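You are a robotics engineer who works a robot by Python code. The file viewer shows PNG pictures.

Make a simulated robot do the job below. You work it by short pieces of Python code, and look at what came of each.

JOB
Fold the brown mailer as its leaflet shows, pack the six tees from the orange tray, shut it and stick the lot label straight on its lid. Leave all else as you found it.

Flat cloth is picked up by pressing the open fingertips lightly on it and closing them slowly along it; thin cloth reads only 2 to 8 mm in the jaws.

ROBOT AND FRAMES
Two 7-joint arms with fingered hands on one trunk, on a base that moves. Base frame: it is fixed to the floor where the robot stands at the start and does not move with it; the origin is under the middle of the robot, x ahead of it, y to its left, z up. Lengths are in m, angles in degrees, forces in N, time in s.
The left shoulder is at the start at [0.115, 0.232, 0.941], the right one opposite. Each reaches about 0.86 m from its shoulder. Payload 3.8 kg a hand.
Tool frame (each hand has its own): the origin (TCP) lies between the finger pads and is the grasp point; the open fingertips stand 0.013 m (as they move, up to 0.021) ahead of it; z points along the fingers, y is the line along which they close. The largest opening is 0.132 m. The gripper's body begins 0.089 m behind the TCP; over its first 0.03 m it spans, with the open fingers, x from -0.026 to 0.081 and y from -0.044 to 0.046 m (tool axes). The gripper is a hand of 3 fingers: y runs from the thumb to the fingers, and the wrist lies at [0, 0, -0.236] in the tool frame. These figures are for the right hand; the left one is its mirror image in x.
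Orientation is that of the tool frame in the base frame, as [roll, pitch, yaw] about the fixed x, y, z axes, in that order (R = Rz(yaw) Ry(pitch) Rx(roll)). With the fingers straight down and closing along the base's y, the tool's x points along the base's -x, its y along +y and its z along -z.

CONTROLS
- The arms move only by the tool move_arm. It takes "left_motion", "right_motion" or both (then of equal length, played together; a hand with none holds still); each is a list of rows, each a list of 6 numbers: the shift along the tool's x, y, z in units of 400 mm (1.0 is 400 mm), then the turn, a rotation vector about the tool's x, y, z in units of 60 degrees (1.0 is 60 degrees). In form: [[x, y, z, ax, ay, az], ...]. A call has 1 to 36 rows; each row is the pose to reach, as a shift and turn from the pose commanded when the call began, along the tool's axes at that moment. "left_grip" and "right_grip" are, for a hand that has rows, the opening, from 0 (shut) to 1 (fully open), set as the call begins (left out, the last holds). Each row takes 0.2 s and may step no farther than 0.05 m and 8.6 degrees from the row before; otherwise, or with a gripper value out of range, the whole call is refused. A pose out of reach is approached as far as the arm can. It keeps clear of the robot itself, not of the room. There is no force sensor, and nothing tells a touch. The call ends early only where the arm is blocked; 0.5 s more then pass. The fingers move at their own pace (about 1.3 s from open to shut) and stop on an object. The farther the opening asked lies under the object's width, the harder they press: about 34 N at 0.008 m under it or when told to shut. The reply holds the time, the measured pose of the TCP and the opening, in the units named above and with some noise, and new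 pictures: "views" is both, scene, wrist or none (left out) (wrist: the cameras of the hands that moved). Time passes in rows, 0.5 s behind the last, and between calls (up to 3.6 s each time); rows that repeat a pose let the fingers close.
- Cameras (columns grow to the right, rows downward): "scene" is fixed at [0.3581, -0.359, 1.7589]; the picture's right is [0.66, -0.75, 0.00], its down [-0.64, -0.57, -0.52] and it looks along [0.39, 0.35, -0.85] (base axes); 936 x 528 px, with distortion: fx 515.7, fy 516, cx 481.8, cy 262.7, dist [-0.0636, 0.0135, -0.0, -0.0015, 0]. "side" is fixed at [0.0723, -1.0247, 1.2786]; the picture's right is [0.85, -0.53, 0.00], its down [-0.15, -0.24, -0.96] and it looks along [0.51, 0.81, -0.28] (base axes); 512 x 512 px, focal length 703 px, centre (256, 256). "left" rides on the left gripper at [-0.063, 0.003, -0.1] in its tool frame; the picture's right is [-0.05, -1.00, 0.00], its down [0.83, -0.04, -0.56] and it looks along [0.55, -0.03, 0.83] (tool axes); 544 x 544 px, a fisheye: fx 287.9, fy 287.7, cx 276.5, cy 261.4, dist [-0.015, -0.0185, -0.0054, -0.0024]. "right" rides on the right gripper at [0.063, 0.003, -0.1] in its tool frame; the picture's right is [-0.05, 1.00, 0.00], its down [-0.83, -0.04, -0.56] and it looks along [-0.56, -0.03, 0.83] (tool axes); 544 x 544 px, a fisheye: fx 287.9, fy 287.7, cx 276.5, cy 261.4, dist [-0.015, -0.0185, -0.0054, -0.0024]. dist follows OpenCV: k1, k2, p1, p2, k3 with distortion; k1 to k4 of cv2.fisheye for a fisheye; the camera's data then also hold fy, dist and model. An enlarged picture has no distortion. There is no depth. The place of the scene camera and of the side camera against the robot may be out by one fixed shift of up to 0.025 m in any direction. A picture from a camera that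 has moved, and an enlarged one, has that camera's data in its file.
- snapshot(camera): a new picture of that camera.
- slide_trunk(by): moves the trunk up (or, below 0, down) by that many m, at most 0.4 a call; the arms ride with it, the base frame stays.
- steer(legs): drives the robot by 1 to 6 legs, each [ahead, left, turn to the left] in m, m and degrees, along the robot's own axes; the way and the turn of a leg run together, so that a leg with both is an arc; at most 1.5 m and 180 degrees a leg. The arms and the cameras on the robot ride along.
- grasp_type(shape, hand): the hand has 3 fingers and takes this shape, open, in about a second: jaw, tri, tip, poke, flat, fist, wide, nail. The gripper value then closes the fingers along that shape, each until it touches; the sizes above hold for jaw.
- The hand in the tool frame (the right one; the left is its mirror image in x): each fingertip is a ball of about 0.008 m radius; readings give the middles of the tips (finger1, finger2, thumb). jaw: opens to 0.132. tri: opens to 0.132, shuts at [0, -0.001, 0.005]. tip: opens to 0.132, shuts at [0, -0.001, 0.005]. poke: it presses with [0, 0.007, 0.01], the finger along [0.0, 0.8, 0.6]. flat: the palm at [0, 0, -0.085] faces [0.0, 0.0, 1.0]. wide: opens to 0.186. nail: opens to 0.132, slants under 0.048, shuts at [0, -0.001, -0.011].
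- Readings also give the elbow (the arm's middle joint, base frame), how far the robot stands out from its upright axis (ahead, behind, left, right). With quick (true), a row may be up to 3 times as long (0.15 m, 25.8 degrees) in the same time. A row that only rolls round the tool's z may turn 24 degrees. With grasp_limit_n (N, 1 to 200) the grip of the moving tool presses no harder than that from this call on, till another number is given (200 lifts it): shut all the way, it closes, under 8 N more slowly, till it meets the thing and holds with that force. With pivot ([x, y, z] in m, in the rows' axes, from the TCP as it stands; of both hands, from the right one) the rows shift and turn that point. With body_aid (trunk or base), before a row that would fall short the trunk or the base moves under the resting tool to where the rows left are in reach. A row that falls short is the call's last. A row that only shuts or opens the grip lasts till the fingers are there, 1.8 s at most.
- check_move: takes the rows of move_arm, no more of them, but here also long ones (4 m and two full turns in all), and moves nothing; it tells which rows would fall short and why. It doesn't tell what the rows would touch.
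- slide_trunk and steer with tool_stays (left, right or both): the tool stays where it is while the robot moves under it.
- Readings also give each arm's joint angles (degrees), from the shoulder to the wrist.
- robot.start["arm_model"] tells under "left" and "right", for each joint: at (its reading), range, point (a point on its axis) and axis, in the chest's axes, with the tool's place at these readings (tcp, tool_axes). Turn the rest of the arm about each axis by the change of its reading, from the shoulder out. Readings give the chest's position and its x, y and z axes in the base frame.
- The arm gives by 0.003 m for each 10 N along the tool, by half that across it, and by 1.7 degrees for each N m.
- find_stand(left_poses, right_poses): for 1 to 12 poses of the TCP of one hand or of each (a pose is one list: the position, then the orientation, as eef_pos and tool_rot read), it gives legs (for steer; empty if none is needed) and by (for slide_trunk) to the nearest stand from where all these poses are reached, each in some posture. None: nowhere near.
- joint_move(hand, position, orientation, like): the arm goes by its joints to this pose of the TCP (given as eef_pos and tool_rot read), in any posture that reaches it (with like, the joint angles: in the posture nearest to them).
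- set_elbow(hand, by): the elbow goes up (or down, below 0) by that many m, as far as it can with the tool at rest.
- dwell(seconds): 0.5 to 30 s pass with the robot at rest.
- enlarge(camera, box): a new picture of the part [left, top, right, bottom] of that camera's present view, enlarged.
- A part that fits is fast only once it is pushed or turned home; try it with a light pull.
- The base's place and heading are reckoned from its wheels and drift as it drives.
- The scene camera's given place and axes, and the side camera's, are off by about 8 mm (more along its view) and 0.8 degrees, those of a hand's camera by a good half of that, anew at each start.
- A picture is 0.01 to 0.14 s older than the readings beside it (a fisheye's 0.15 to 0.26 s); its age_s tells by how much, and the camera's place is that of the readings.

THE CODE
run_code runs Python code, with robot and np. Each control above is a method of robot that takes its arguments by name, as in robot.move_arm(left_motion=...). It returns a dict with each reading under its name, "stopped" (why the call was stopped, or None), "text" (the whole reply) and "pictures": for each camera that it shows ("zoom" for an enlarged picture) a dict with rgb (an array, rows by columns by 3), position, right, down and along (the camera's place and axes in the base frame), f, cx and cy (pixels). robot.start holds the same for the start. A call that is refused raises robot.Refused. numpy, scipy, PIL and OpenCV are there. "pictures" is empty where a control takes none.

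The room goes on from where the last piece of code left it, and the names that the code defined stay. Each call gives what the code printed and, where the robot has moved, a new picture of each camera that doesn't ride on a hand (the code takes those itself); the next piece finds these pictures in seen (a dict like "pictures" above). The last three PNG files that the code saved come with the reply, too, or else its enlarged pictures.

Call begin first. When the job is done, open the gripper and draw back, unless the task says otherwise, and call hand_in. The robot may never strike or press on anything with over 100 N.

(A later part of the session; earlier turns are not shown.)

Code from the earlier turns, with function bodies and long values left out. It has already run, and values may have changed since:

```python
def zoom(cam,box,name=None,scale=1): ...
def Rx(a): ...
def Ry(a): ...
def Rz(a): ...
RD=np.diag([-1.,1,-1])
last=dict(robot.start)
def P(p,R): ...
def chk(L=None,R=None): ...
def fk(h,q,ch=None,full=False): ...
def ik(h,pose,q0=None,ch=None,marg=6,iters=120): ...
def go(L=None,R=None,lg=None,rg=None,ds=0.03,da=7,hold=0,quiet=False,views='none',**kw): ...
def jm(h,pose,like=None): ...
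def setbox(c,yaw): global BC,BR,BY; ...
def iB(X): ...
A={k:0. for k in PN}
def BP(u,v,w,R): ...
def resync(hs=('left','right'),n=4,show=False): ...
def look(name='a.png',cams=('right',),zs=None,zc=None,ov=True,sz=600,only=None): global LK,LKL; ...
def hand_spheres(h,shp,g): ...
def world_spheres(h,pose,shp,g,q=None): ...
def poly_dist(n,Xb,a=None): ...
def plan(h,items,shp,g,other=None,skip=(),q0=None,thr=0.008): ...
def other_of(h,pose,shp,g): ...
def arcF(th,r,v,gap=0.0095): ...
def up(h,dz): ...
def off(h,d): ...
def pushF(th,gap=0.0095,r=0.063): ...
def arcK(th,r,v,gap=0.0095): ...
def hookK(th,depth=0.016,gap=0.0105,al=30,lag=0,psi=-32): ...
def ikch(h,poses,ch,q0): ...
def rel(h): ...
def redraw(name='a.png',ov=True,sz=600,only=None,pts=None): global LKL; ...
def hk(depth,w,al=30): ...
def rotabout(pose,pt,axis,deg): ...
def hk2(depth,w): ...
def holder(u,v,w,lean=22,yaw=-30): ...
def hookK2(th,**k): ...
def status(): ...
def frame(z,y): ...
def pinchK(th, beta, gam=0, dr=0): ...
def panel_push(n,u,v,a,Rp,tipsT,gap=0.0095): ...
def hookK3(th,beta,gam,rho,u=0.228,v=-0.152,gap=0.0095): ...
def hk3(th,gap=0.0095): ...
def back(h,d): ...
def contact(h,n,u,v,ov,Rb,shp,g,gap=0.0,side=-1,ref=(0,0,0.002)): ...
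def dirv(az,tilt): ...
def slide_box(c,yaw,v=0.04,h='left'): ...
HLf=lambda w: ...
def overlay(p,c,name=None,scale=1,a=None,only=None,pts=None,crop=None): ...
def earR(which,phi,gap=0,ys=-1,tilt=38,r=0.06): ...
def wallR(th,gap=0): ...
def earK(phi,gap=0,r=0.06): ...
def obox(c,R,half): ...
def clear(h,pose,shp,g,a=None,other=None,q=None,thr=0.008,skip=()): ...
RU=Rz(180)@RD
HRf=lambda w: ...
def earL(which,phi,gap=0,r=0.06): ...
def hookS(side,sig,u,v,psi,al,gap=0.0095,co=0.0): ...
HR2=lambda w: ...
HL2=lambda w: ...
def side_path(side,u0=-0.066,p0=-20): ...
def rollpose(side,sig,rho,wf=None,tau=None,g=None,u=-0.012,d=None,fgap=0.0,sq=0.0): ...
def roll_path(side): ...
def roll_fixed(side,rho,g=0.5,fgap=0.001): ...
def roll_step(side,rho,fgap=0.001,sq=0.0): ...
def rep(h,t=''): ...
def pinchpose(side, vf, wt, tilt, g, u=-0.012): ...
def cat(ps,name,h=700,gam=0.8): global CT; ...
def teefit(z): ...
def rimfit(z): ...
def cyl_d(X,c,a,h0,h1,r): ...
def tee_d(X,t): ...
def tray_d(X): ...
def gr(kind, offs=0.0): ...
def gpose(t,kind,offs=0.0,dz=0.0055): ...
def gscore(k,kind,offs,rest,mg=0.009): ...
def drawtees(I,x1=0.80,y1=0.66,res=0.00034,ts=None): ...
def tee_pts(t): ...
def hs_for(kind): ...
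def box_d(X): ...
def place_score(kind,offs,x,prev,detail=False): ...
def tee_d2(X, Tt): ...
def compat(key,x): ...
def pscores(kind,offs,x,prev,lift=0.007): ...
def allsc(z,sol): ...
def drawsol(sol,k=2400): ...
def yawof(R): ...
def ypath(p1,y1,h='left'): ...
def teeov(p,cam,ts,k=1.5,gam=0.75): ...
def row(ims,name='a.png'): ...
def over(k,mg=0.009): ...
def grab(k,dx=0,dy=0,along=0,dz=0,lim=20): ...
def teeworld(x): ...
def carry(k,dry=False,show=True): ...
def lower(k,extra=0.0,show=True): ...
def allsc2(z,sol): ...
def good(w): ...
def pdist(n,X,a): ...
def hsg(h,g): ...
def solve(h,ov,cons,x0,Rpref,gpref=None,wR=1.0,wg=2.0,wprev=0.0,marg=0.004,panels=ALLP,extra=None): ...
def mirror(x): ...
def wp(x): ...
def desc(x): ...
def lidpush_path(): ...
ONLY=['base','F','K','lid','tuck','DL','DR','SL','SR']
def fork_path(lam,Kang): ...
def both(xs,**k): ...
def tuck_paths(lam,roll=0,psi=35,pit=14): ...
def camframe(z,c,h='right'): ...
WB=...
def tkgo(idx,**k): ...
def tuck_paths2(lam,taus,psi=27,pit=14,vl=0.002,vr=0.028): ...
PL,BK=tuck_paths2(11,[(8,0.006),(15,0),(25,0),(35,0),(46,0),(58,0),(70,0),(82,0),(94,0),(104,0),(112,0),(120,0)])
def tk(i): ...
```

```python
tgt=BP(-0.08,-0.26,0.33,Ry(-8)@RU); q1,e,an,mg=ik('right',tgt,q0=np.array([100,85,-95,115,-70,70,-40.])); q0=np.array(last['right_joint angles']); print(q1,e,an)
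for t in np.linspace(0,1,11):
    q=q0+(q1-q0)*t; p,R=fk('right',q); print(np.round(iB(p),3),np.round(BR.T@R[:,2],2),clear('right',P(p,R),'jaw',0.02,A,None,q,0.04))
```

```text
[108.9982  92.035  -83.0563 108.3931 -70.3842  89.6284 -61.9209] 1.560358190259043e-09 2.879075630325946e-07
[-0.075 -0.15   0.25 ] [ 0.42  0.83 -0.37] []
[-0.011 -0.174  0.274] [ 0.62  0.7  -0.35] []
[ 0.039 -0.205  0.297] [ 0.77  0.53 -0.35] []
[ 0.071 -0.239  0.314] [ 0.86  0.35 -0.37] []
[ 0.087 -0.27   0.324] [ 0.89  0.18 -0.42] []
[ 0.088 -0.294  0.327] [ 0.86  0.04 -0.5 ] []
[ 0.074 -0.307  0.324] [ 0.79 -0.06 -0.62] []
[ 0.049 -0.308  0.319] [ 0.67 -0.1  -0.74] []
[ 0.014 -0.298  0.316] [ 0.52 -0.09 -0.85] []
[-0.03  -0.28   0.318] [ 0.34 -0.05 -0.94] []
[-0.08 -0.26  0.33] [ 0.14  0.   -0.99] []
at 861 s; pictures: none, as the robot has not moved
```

```python
p_=off('right',[-0.03,-0.06,0.07]); r=chk(R=[p_])
if 'every row' in r['text']: go(R=p_)
jm('right',tgt,like=q1); go(L=BP(-0.03,0.2,0.3,Ry(-8)@RD),R=BP(-0.03,-0.2,0.3,Ry(-8)@RU)); resync(('left','right'),2)
def close_path():
    out=[]; x=(np.array([0.07,0.14,0.2]),Rx(-15)@Rz(30)@RD,0.5)
    for lam,dl,gap in ((6.5,56,0.007),(6.5,60,0),(6.5,72,0),(6.5,85,0),(7,97,0),(14,98,0),(22,98,0),(30,97,0),(38,96,0),(46,95,0),(54,94,0),(60,93,0)):
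        ov={'lid':lam,'DL':dl,'DR':dl,'K':89.3 if lam<10 else 90}
        cons=[dict(tip='ftip',part='fend',panel='DL',side=-1,uv=(0.272 if lam<30 else 0.279,0.158 if lam<30 else 0.153),wuv=(0.4,0.6),gap=gap),
              dict(tip='thtip',part='thend',panel='lid',side=-1,uv=(0.285,0.088),wuv=(0.15,0.25),gap=gap+(0.002 if lam<7 else 0))]
        t=np.clip(lam/55,0,1); z=np.array([0.1,-0.3,-0.95])*(1-t)+t*np.array([0.3,-0.5,-0.8]); y=np.array([-0.65,0.75,0])*(1-t)+t*np.array([-0.45,0.65,-0.6])
        x,info=solve('left',ov,cons,x,frame(z,y),gpref=0.42,wR=0.7,wg=8,wprev=0.4,panels=('lid','tuck','DL','SL','TL','K'),marg=max(0.004,gap))
        out.append((x,ov)); print(lam,dl,desc(x),info)
    return out
CP=close_path()
LK={'side':zoom('side',[150,150,360,360]),'scene':zoom('scene',[370,170,570,370])}; redraw('a.png',True,900,ONLY)
```

```text
right hand would fall short: row 1 (row 1: joint 3, 5 at its end (1 is at the shoulder); short by 0.096 m and 0.0 degrees; another posture of the arm reaches the last pose; with body_aid the robot looks for a place from which the rows are in reach)
right fingertips at the last pose, as now bent (base frame): [[0.691, -0.243, 1.126], [0.674, -0.248, 1.11], [0.668, -0.24, 1.13]]
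L box [-0.0116  0.1678  0.322 ] err [-0.5  0.1  0.7] 0.4 w 0.0045 J [126  58 -90 111 -66  82  -3] elb [0.49 0.4  1.38]
R box [-0.0817 -0.2603  0.3296] err [-1.7 -0.3 -0.4] 0.1 w 0.0032 J [110  93 -82 109 -70  90 -61] elb [ 0.46 -0.49  1.32]
L box [-0.0292  0.1989  0.3013] err [ 0.8 -1.1  1.3] 0.3 w 0.0045 J [125  64 -91 120 -68  80   0] elb [0.47 0.43 1.38]
R box [-0.0311 -0.1997  0.3002] err [-1.1  0.3  0.2] 0.1 w 0.0032 J [108  80 -82 107 -74  86 -52] elb [ 0.52 -0.45  1.31]
resync left [ 1.2 -0.8  1.2] 0.35
resync right [-1.4  0.   0.2] 0.11
6.5 56 p[0.07  0.133 0.199] z[ 0.   -0.22 -0.98] y[-0.49  0.85 -0.19] g0.44 ([('DL', [0.272, 0.156], 'tip7.0', 'd7.0'), ('lid', [0.283, 0.101], 'tip9.0', 'd9.0')], [])
6.5 60 p[0.063 0.127 0.198] z[ 0.03 -0.23 -0.97] y[-0.5   0.84 -0.21] g0.43 ([('DL', [0.272, 0.157], 'tip-0.0', 'd-0.0'), ('lid', [0.284, 0.096], 'tip2.0', 'd2.0')], [])
6.5 72 p[0.059 0.123 0.198] z[ 0.04 -0.25 -0.97] y[-0.6   0.76 -0.22] g0.43 ([('DL', [0.272, 0.157], 'tip-0.0', 'd-0.0'), ('lid', [0.284, 0.095], 'tip2.0', 'd2.0')], [])
6.5 85 p[0.056 0.118 0.198] z[ 0.06 -0.28 -0.96] y[-0.7   0.68 -0.24] g0.43 ([('DL', [0.272, 0.157], 'tip-0.0', 'd-0.0'), ('lid', [0.285, 0.092], 'tip2.0', 'd2.0')], [])
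7 97 p[0.051 0.111 0.198] z[ 0.1  -0.31 -0.95] y[-0.74  0.62 -0.28] g0.42 ([('DL', [0.272, 0.158], 'tip0.0', 'd0.0'), ('lid', [0.286, 0.087], 'tip-0.0', 'd-0.0')], [])
14 98 p[0.034 0.11  0.192] z[ 0.16 -0.36 -0.92] y[-0.7   0.61 -0.36] g0.42 ([('DL', [0.272, 0.158], 'tip0.0', 'd0.0'), ('lid', [0.285, 0.087], 'tip-0.0', 'd-0.0')], [])
22 98 p[0.019 0.11  0.184] z[ 0.22 -0.41 -0.89] y[-0.65  0.61 -0.44] g0.42 ([('DL', [0.272, 0.158], 'tip0.0', 'd0.0'), ('lid', [0.284, 0.087], 'tip0.0', 'd0.0')], [])
30 97 p[0.005 0.109 0.18 ] z[ 0.23 -0.4  -0.89] y[-0.57  0.68 -0.45] g0.41 ([('DL', [0.279, 0.154], 'tip0.0', 'd0.0'), ('lid', [0.287, 0.083], 'tip0.0', 'd0.0')], [])
38 96 p[-0.007  0.109  0.168] z[ 0.27 -0.43 -0.86] y[-0.52  0.69 -0.5 ] g0.41 ([('DL', [0.279, 0.154], 'tip0.0', 'd0.0'), ('lid', [0.285, 0.083], 'tip0.0', 'd0.0')], [])
46 95 p[-0.018  0.109  0.154] z[ 0.3  -0.46 -0.84] y[-0.46  0.7  -0.55] g0.41 ([('DL', [0.279, 0.154], 'tip0.0', 'd0.0'), ('lid', [0.283, 0.083], 'tip0.0', 'd0.0')], [])
54 94 p[-0.027  0.11   0.14 ] z[ 0.33 -0.49 -0.81] y[-0.4   0.7  -0.59] g0.41 ([('DL', [0.279, 0.154], 'tip0.0', 'd0.0'), ('lid', [0.282, 0.083], 'tip0.0', 'd0.0')], [])
60 93 p[-0.032  0.11   0.128] z[ 0.34 -0.51 -0.79] y[-0.36  0.71 -0.61] g0.41 ([('DL', [0.28, 0.154], 'tip0.0', 'd0.0'), ('lid', [0.28, 0.084], 'tip0.0', 'd0.0')], [])
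at 867 s; pictures: scene, side, a.png
```

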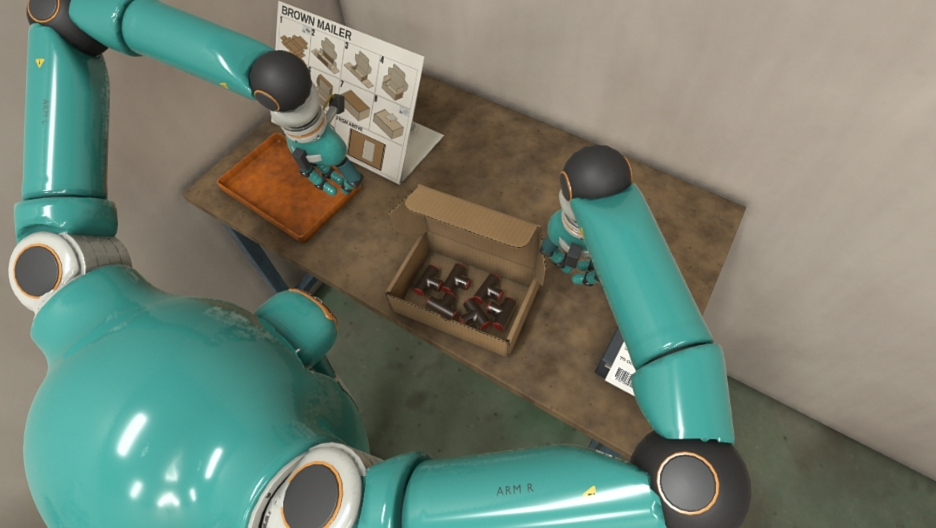

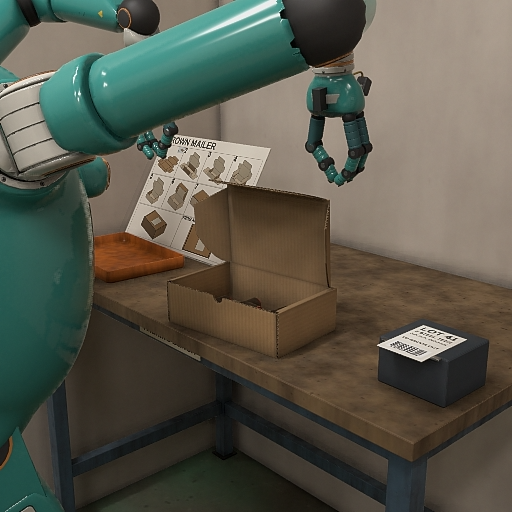

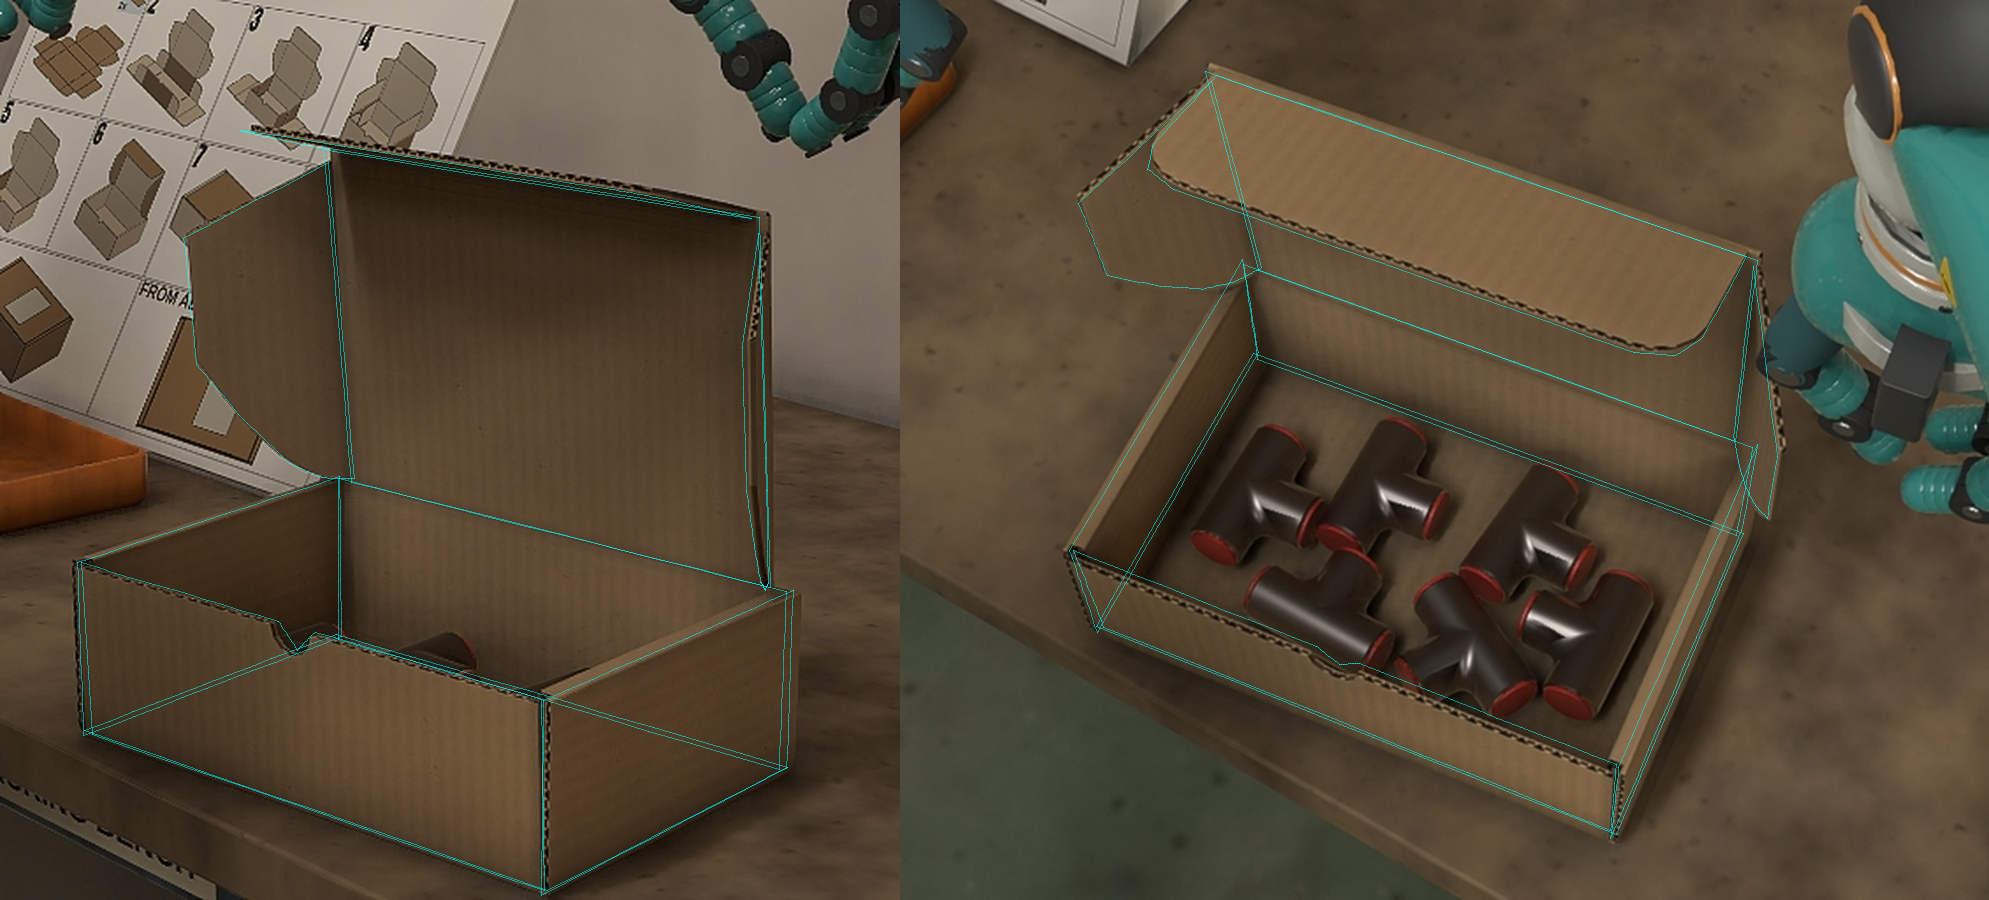

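```python
A.update(lid=6)
pre=CP[0][0]; dv=np.array([0.05,0.45,0.9]); APP=[(pre[0]+d*dv,pre[1],pre[2]) for d in (0.11,0.08,0.055,0.035,0.015)]
for h,mf in (('left',lambda x:x),('right',mirror)):
    oth=other_of('right' if h=='left' else 'left',wp(mirror(mf(CP[-1][0]))),'jaw',0.4)
    plan(h,[(wp(mf(x)),{}) for x in APP]+[(wp(mf(x)),ov) for x,ov in CP[::2]+CP[-1:]],'jaw',0.42,other=oth)
r=chk(L=[wp(APP[0])]+[wp(x) for x,ov in CP],R=[wp(mirror(APP[0]))]+[wp(mirror(x)) for x,ov in CP])
```

```text
{} [111  62 -84  95 -64  79   6]  m35 []
{} [108  60 -83  96 -67  77   8]  m37 []
{} [105  58 -83  96 -70  75  10]  m39 []
{} [104  56 -83  96 -72  73  11]  m40 []
{} [102  55 -83  96 -74  72  12]  m42 []
{'lid': 6.5, 'DL': 56, 'DR': 56, 'K': 89.3} [101  53 -83  96 -75  71  13]  m43 ['DL/f+tip 6']
{'lid': 6.5, 'DL': 72, 'DR': 72, 'K': 89.3} [100  54 -83 100 -79  68  25]  m42 ['lid/thtip 1', 'DL/f+tip -0']
{'lid': 7, 'DL': 97, 'DR': 97, 'K': 89.3} [ 99  55 -81 106 -84  65  42]  m37 ['lid/thtip -0', 'DL/f+tip -0']
{'lid': 22, 'DL': 98, 'DR': 98, 'K': 90} [  92   59  -78  121 -102   59   53]  m22 ['lid/thtip 0', 'DL/f+tip 0']
{'lid': 38, 'DL': 96, 'DR': 96, 'K': 90} [  88   58  -77  128 -113   61   54]  m14 ['lid/thtip 1', 'DL/f+tip 1']
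{'lid': 54, 'DL': 94, 'DR': 94, 'K': 90} [  74   56  -70  135 -130   66   52]  m8 ['lid/thtip 1', 'DL/f+tip 1']
{'lid': 60, 'DL': 93, 'DR': 93, 'K': 90} [  68   55  -67  136 -135   68   49]  m7 ['lid/thtip 1', 'DL/f+tip 1']
{} [110  59 -91  66 -57  89 -44]  m25 []
{} [107  59 -89  70 -60  86 -41]  m28 []
{} [104  59 -88  73 -61  83 -39]  m30 []
{} [102  59 -87  75 -63  81 -37]  m32 []
{} [100  58 -86  76 -65  79 -36]  m34 []
{'lid': 6.5, 'DL': 56, 'DR': 56, 'K': 89.3} [ 98  57 -86  78 -66  78 -35]  m35 ['DR/f-tip 6']
{'lid': 6.5, 'DL': 72, 'DR': 72, 'K': 89.3} [ 97  60 -83  84 -67  75 -23]  m38 ['lid/thtip 1', 'DR/f-tip -0']
{'lid': 7, 'DL': 97, 'DR': 97, 'K': 89.3} [ 94  64 -80  90 -69  70 -10]  m43 ['lid/thtip -0', 'DR/f-tip -0']
{'lid': 22, 'DL': 98, 'DR': 98, 'K': 90} [ 82  73 -72 104 -73  60 -11]  m38 ['lid/thtip 0', 'DR/f-tip 0']
{'lid': 38, 'DL': 96, 'DR': 96, 'K': 90} [ 75  77 -68 113 -78  55 -17]  m30 ['lid/thtip 1', 'DR/f-tip 1']
{'lid': 54, 'DL': 94, 'DR': 94, 'K': 90} [ 64  81 -63 118 -81  45 -25]  m25 ['lid/thtip 1', 'DR/f-tip 1']
{'lid': 60, 'DL': 93, 'DR': 93, 'K': 90} [ 60  81 -61 119 -82  43 -29]  m24 ['lid/thtip 1', 'DR/f-tip 1']
every row is in reach
left fingertips at the last pose, as now bent (base frame): [[0.651, 0.096, 0.924], [0.634, 0.079, 0.921], [0.653, 0.077, 0.935]]
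right fingertips at the last pose, as now bent (base frame): [[0.727, -0.135, 0.921], [0.703, -0.13, 0.921], [0.717, -0.118, 0.934]]
at 867 s; pictures: scene, side
```

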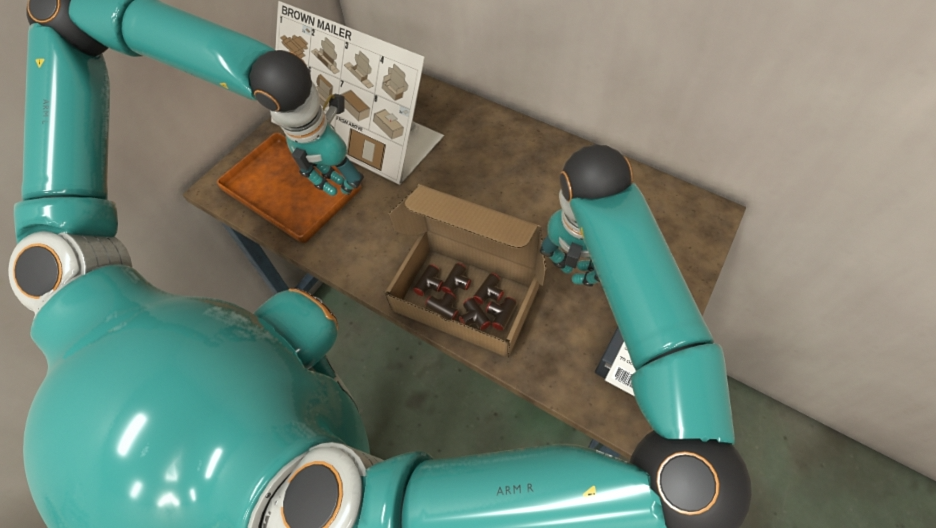

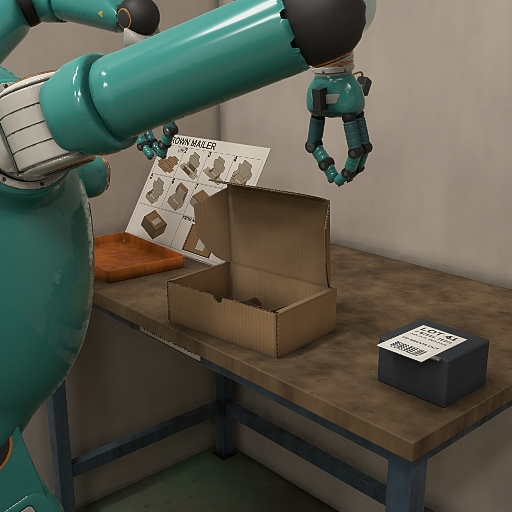

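```python
both(APP[0],lg=0.42,rg=0.42,quiet=True); both(APP[1:3],quiet=True,ds=0.015); resync(('left','right'),2)
both(APP[3:]+[pre],ds=0.01,quiet=True); both([x for x,ov in CP[1:5]],ds=0.004,da=3,hold=1)
A.update(CP[4][1])
look('a.png',cams=('left','right'),zs=[140,110,400,370],ov=True,sz=650,only=ONLY)
```

```text
resync left [-1.5  2.1  1.6] 0.39
resync right [ 1.4  0.4 -1.1] 0.18
L box [0.051  0.1109 0.1968] err [-0.   0.4 -1. ] 0.3 w 0.0554 J [ 112   54 -100  105  -75   52   40] elb [0.52 0.4  1.31]
R box [ 0.0505 -0.1113  0.1994] err [-0.6 -0.8  1.6] 0.2 w 0.0551 J [ 95  64 -83  90 -67  69 -11] elb [ 0.58 -0.39  1.26]
at 876 s; pictures: scene, side, a.png
```

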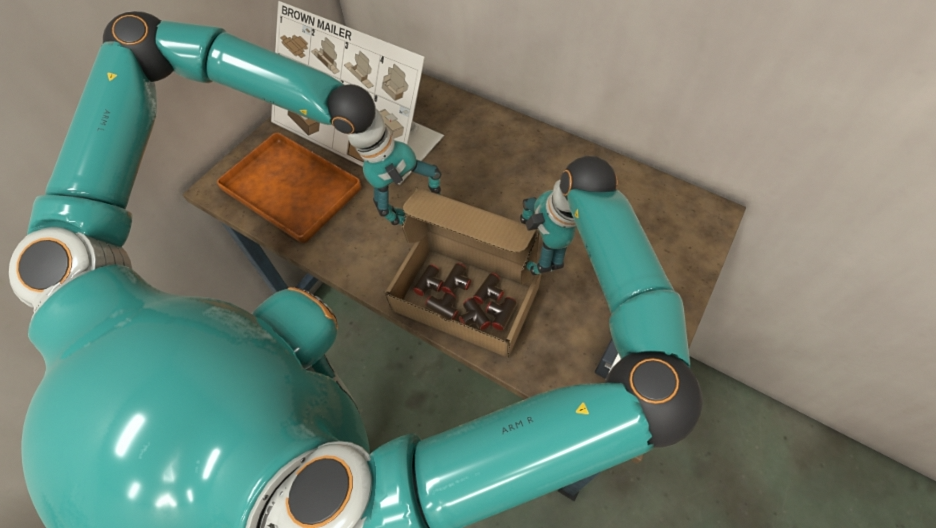

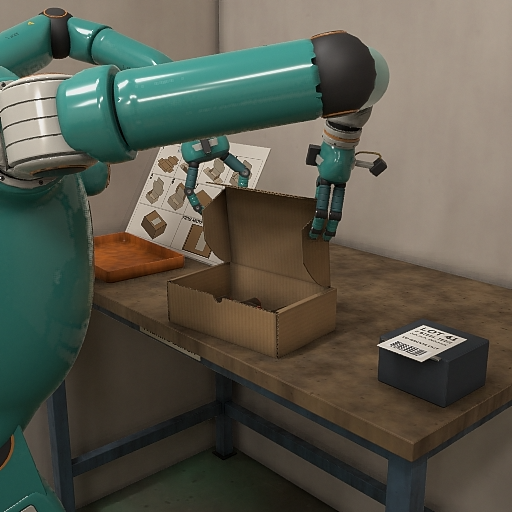

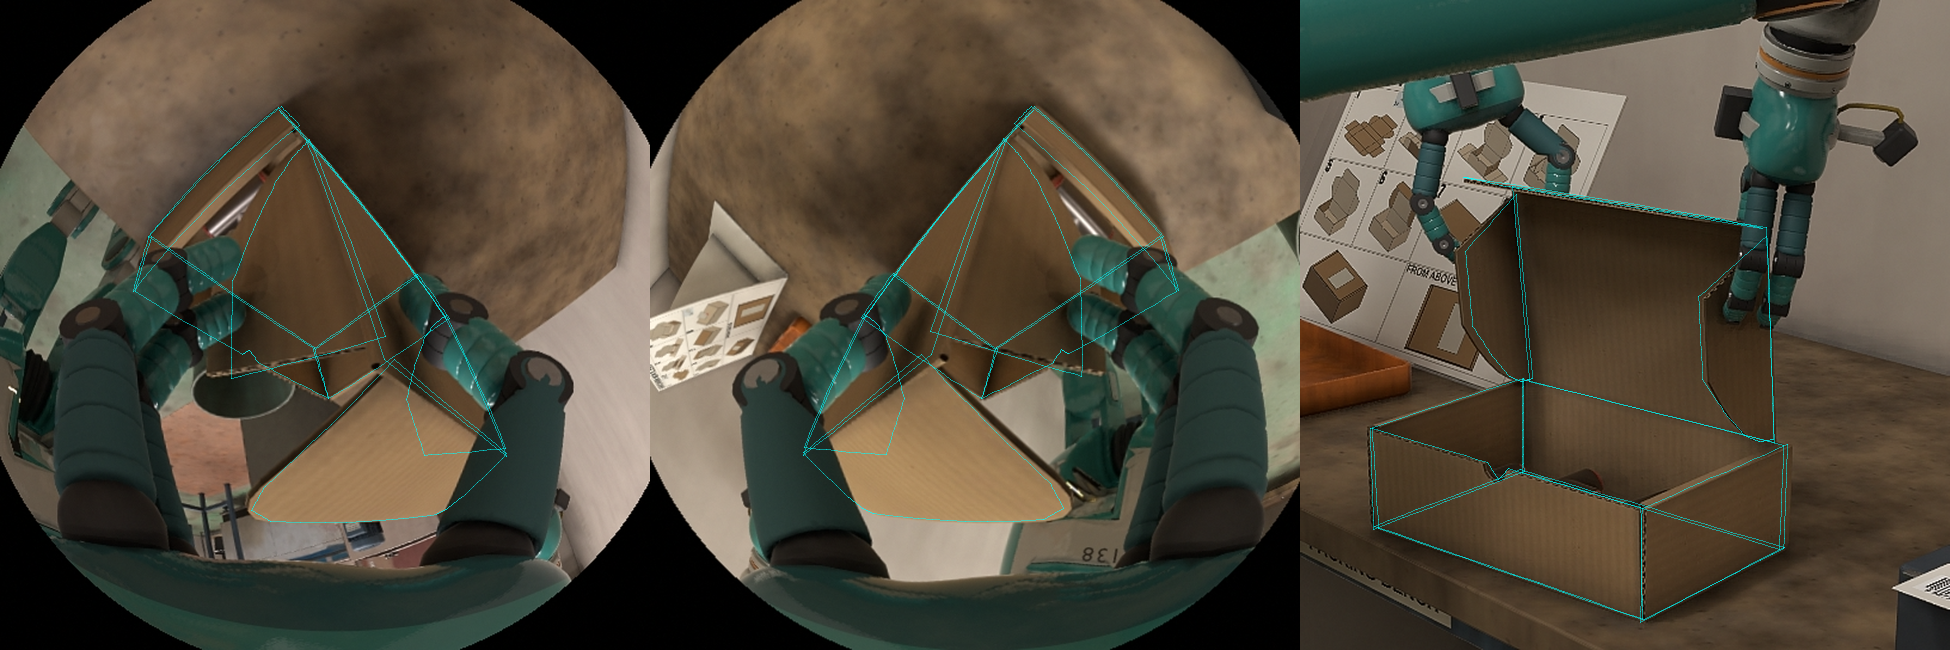

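```python
def cpx(i,dv=-0.0012): x=CP[i][0]; return (x[0]+[0,dv,0],x[1],x[2])
both([cpx(4)]+[cpx(i) for i in (5,6,7)],ds=0.004,da=3,hold=1)
A.update(CP[7][1]); A.update(DL=94,DR=94)
look('a.png',cams=('left','right'),zs=[140,110,400,370],ov=True,sz=650,only=ONLY)
```

```text
L box [0.0054 0.1082 0.1772] err [ 0.3  0.8 -2.6] 0.6 w 0.056 J [ 113   57 -104  123 -102   43   57] elb [0.51 0.42 1.32]
R box [ 0.0064 -0.1079  0.1793] err [ 1.3 -0.5 -0.5] 0.2 w 0.0555 J [ 87  75 -81 108 -72  54 -16] elb [ 0.54 -0.45  1.24]
at 879 s; pictures: scene, side, a.png
```

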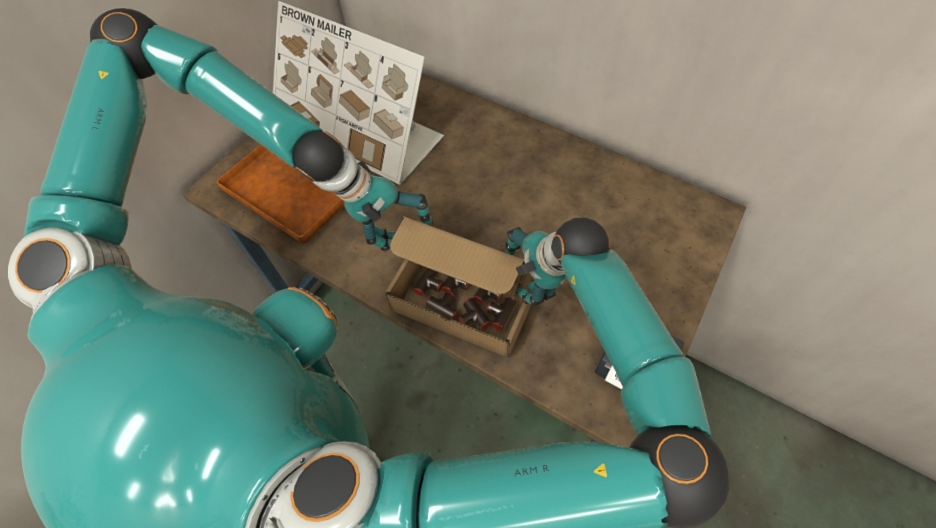

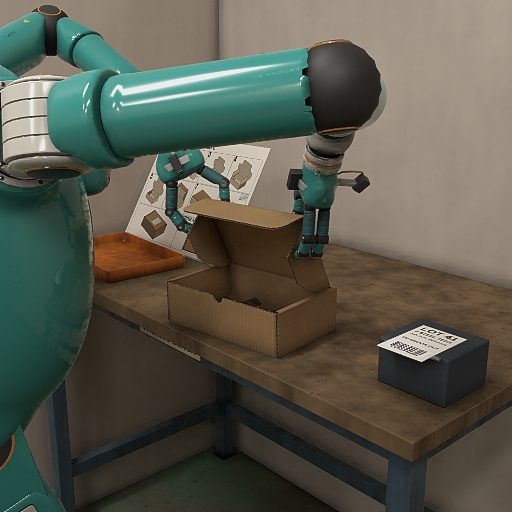

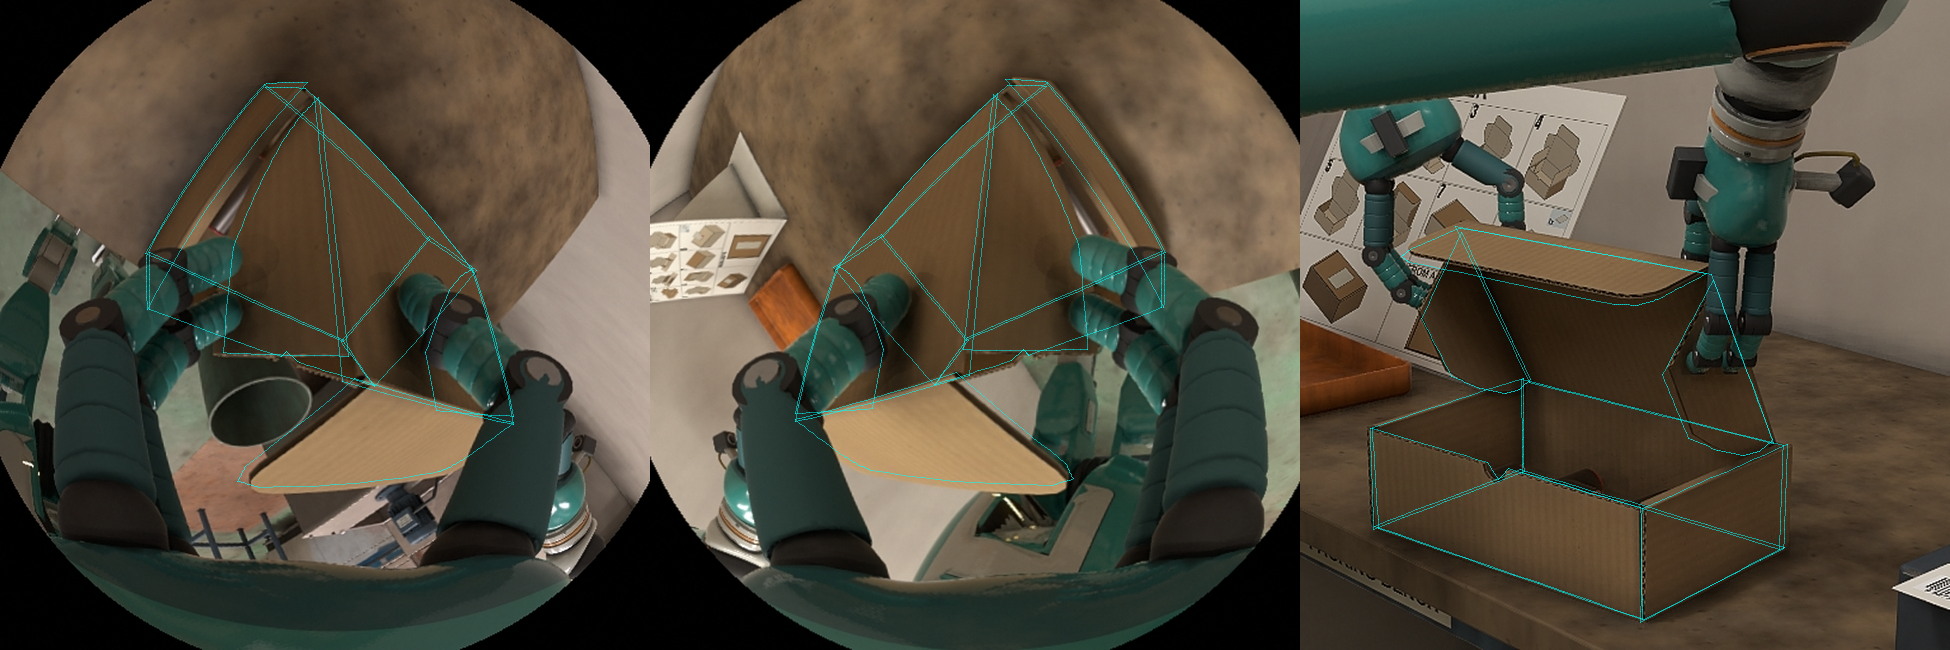

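```python
both([cpx(i) for i in (8,9)],ds=0.004,da=3); both([cpx(10,-0.0005),cpx(11,0)],ds=0.004,da=3,hold=1)
A.update(CP[11][1]); A.update(lid=58,DL=90,DR=90)
look('a.png',cams=('left','right'),zs=[140,140,400,400],ov=True,sz=650,only=ONLY)
```

```text
L box [-0.0165  0.1085  0.1534] err [ 1.8  0.3 -1. ] 0.4 w 0.0546 J [ 107   57 -104  131 -125   44   70] elb [0.51 0.43 1.29]
R box [-0.0177 -0.108   0.155 ] err [0.5 0.2 0.6] 0.1 w 0.0548 J [ 81  80 -82 115 -75  43 -23] elb [ 0.52 -0.48  1.24]
L box [-0.0316  0.1118  0.1284] err [0.4 1.6 0.5] 0.6 w 0.0555 J [  99   57 -104  136 -142   48   74] elb [0.52 0.44 1.26]
R box [-0.0329 -0.1097  0.1298] err [-0.9  0.5  1.9] 0.3 w 0.055 J [ 74  83 -81 118 -76  35 -32] elb [ 0.5  -0.49  1.22]
at 884 s; pictures: scene, side, a.png
```

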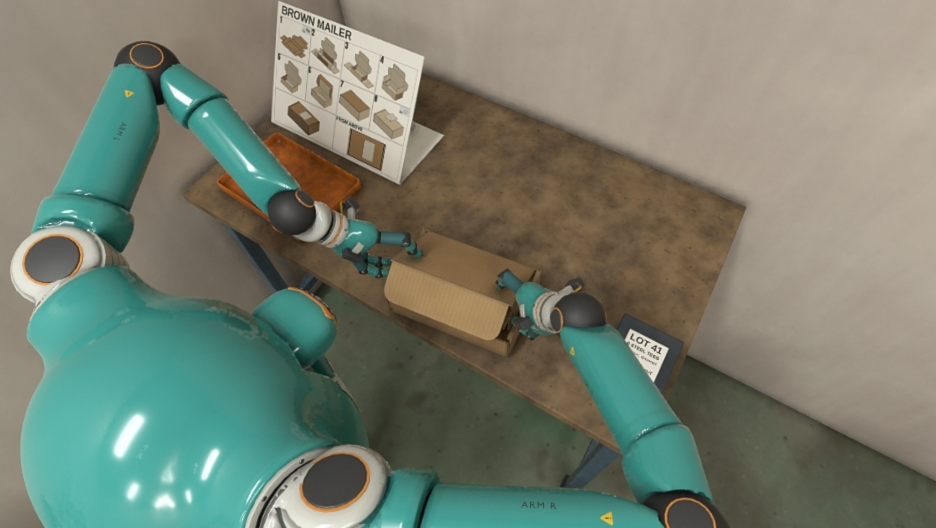

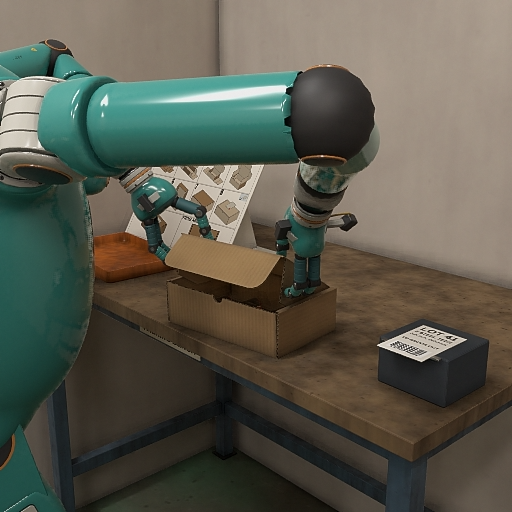

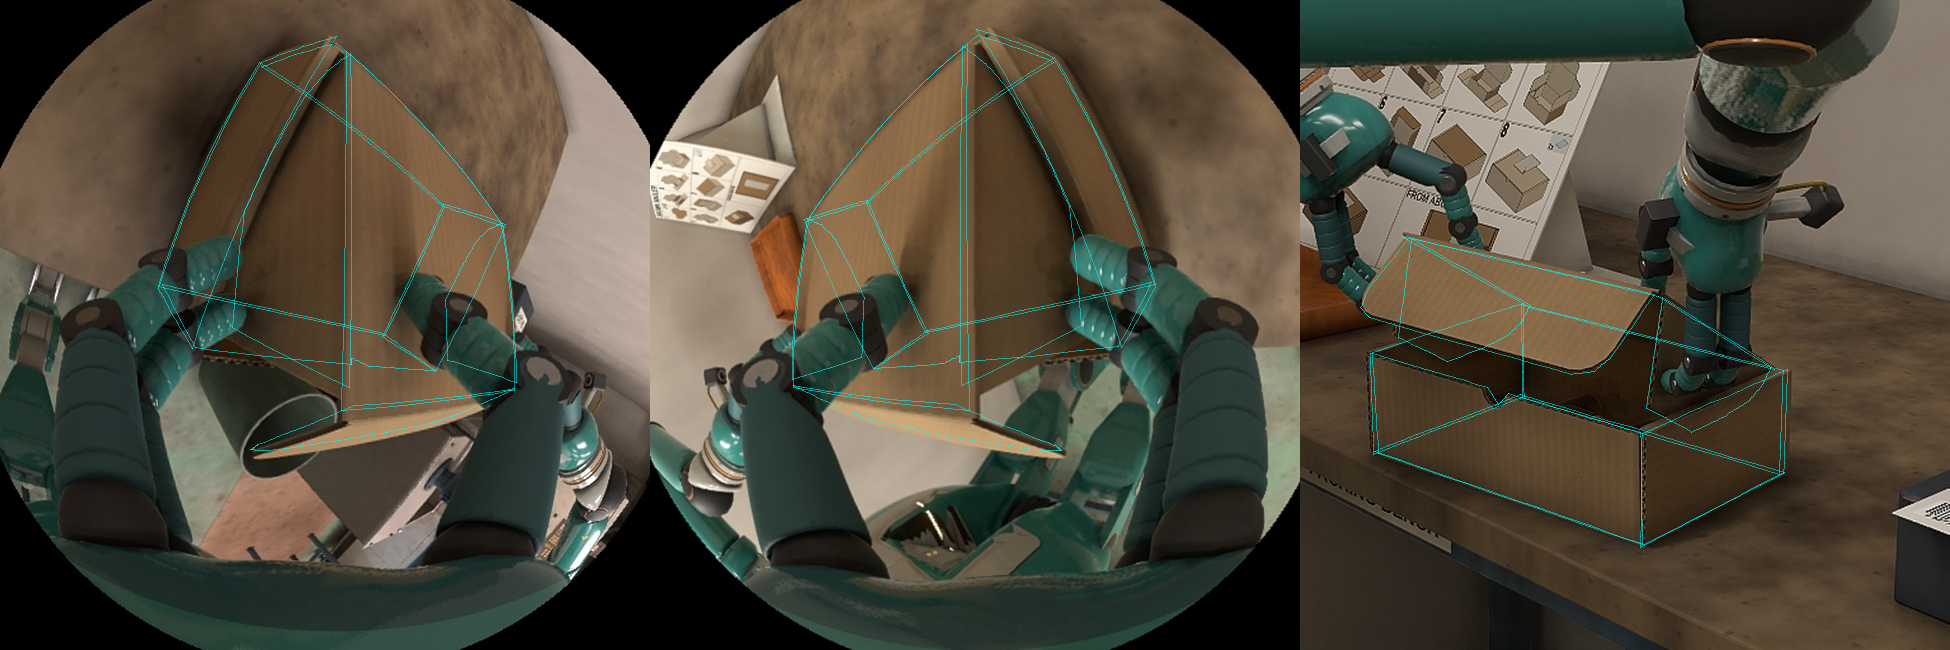

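```python
x=CP[11][0]; n=np.array([0.6,0,0.8])
both((x[0]+[0,0.008,0],x[1],x[2]),ds=0.004,quiet=True)
both((x[0]+[0,0.012,0]+0.05*n,x[1],x[2]),ds=0.006,quiet=True,hold=2)
both((x[0]+[0,0.07,0]+0.09*n,x[1],x[2]),ds=0.02,hold=1); resync(('left','right'),2)
A.update(lid=50,DL=88.5,DR=88.5)
LK={'side':zoom('side',[150,170,360,380]),'scene':zoom('scene',[370,180,570,380])}; redraw('a.png',True,900,ONLY)
```

```text
L box [0.021  0.177  0.1993] err [-1.  -3.2 -0.6] 0.5 w 0.0556 J [ 114   74 -112  133 -118   33   49] elb [0.44 0.49 1.33]
R box [ 0.0225 -0.1809  0.2007] err [ 0.5 -0.7  0.8] 0.3 w 0.0535 J [ 79  83 -74 100 -57  51 -51] elb [ 0.5  -0.48  1.24]
resync left [ 1.9 -2.  -0.9] 0.53
resync right [ 0.5 -0.2  0.6] 0.26
at 890 s; pictures: scene, side, a.png
```

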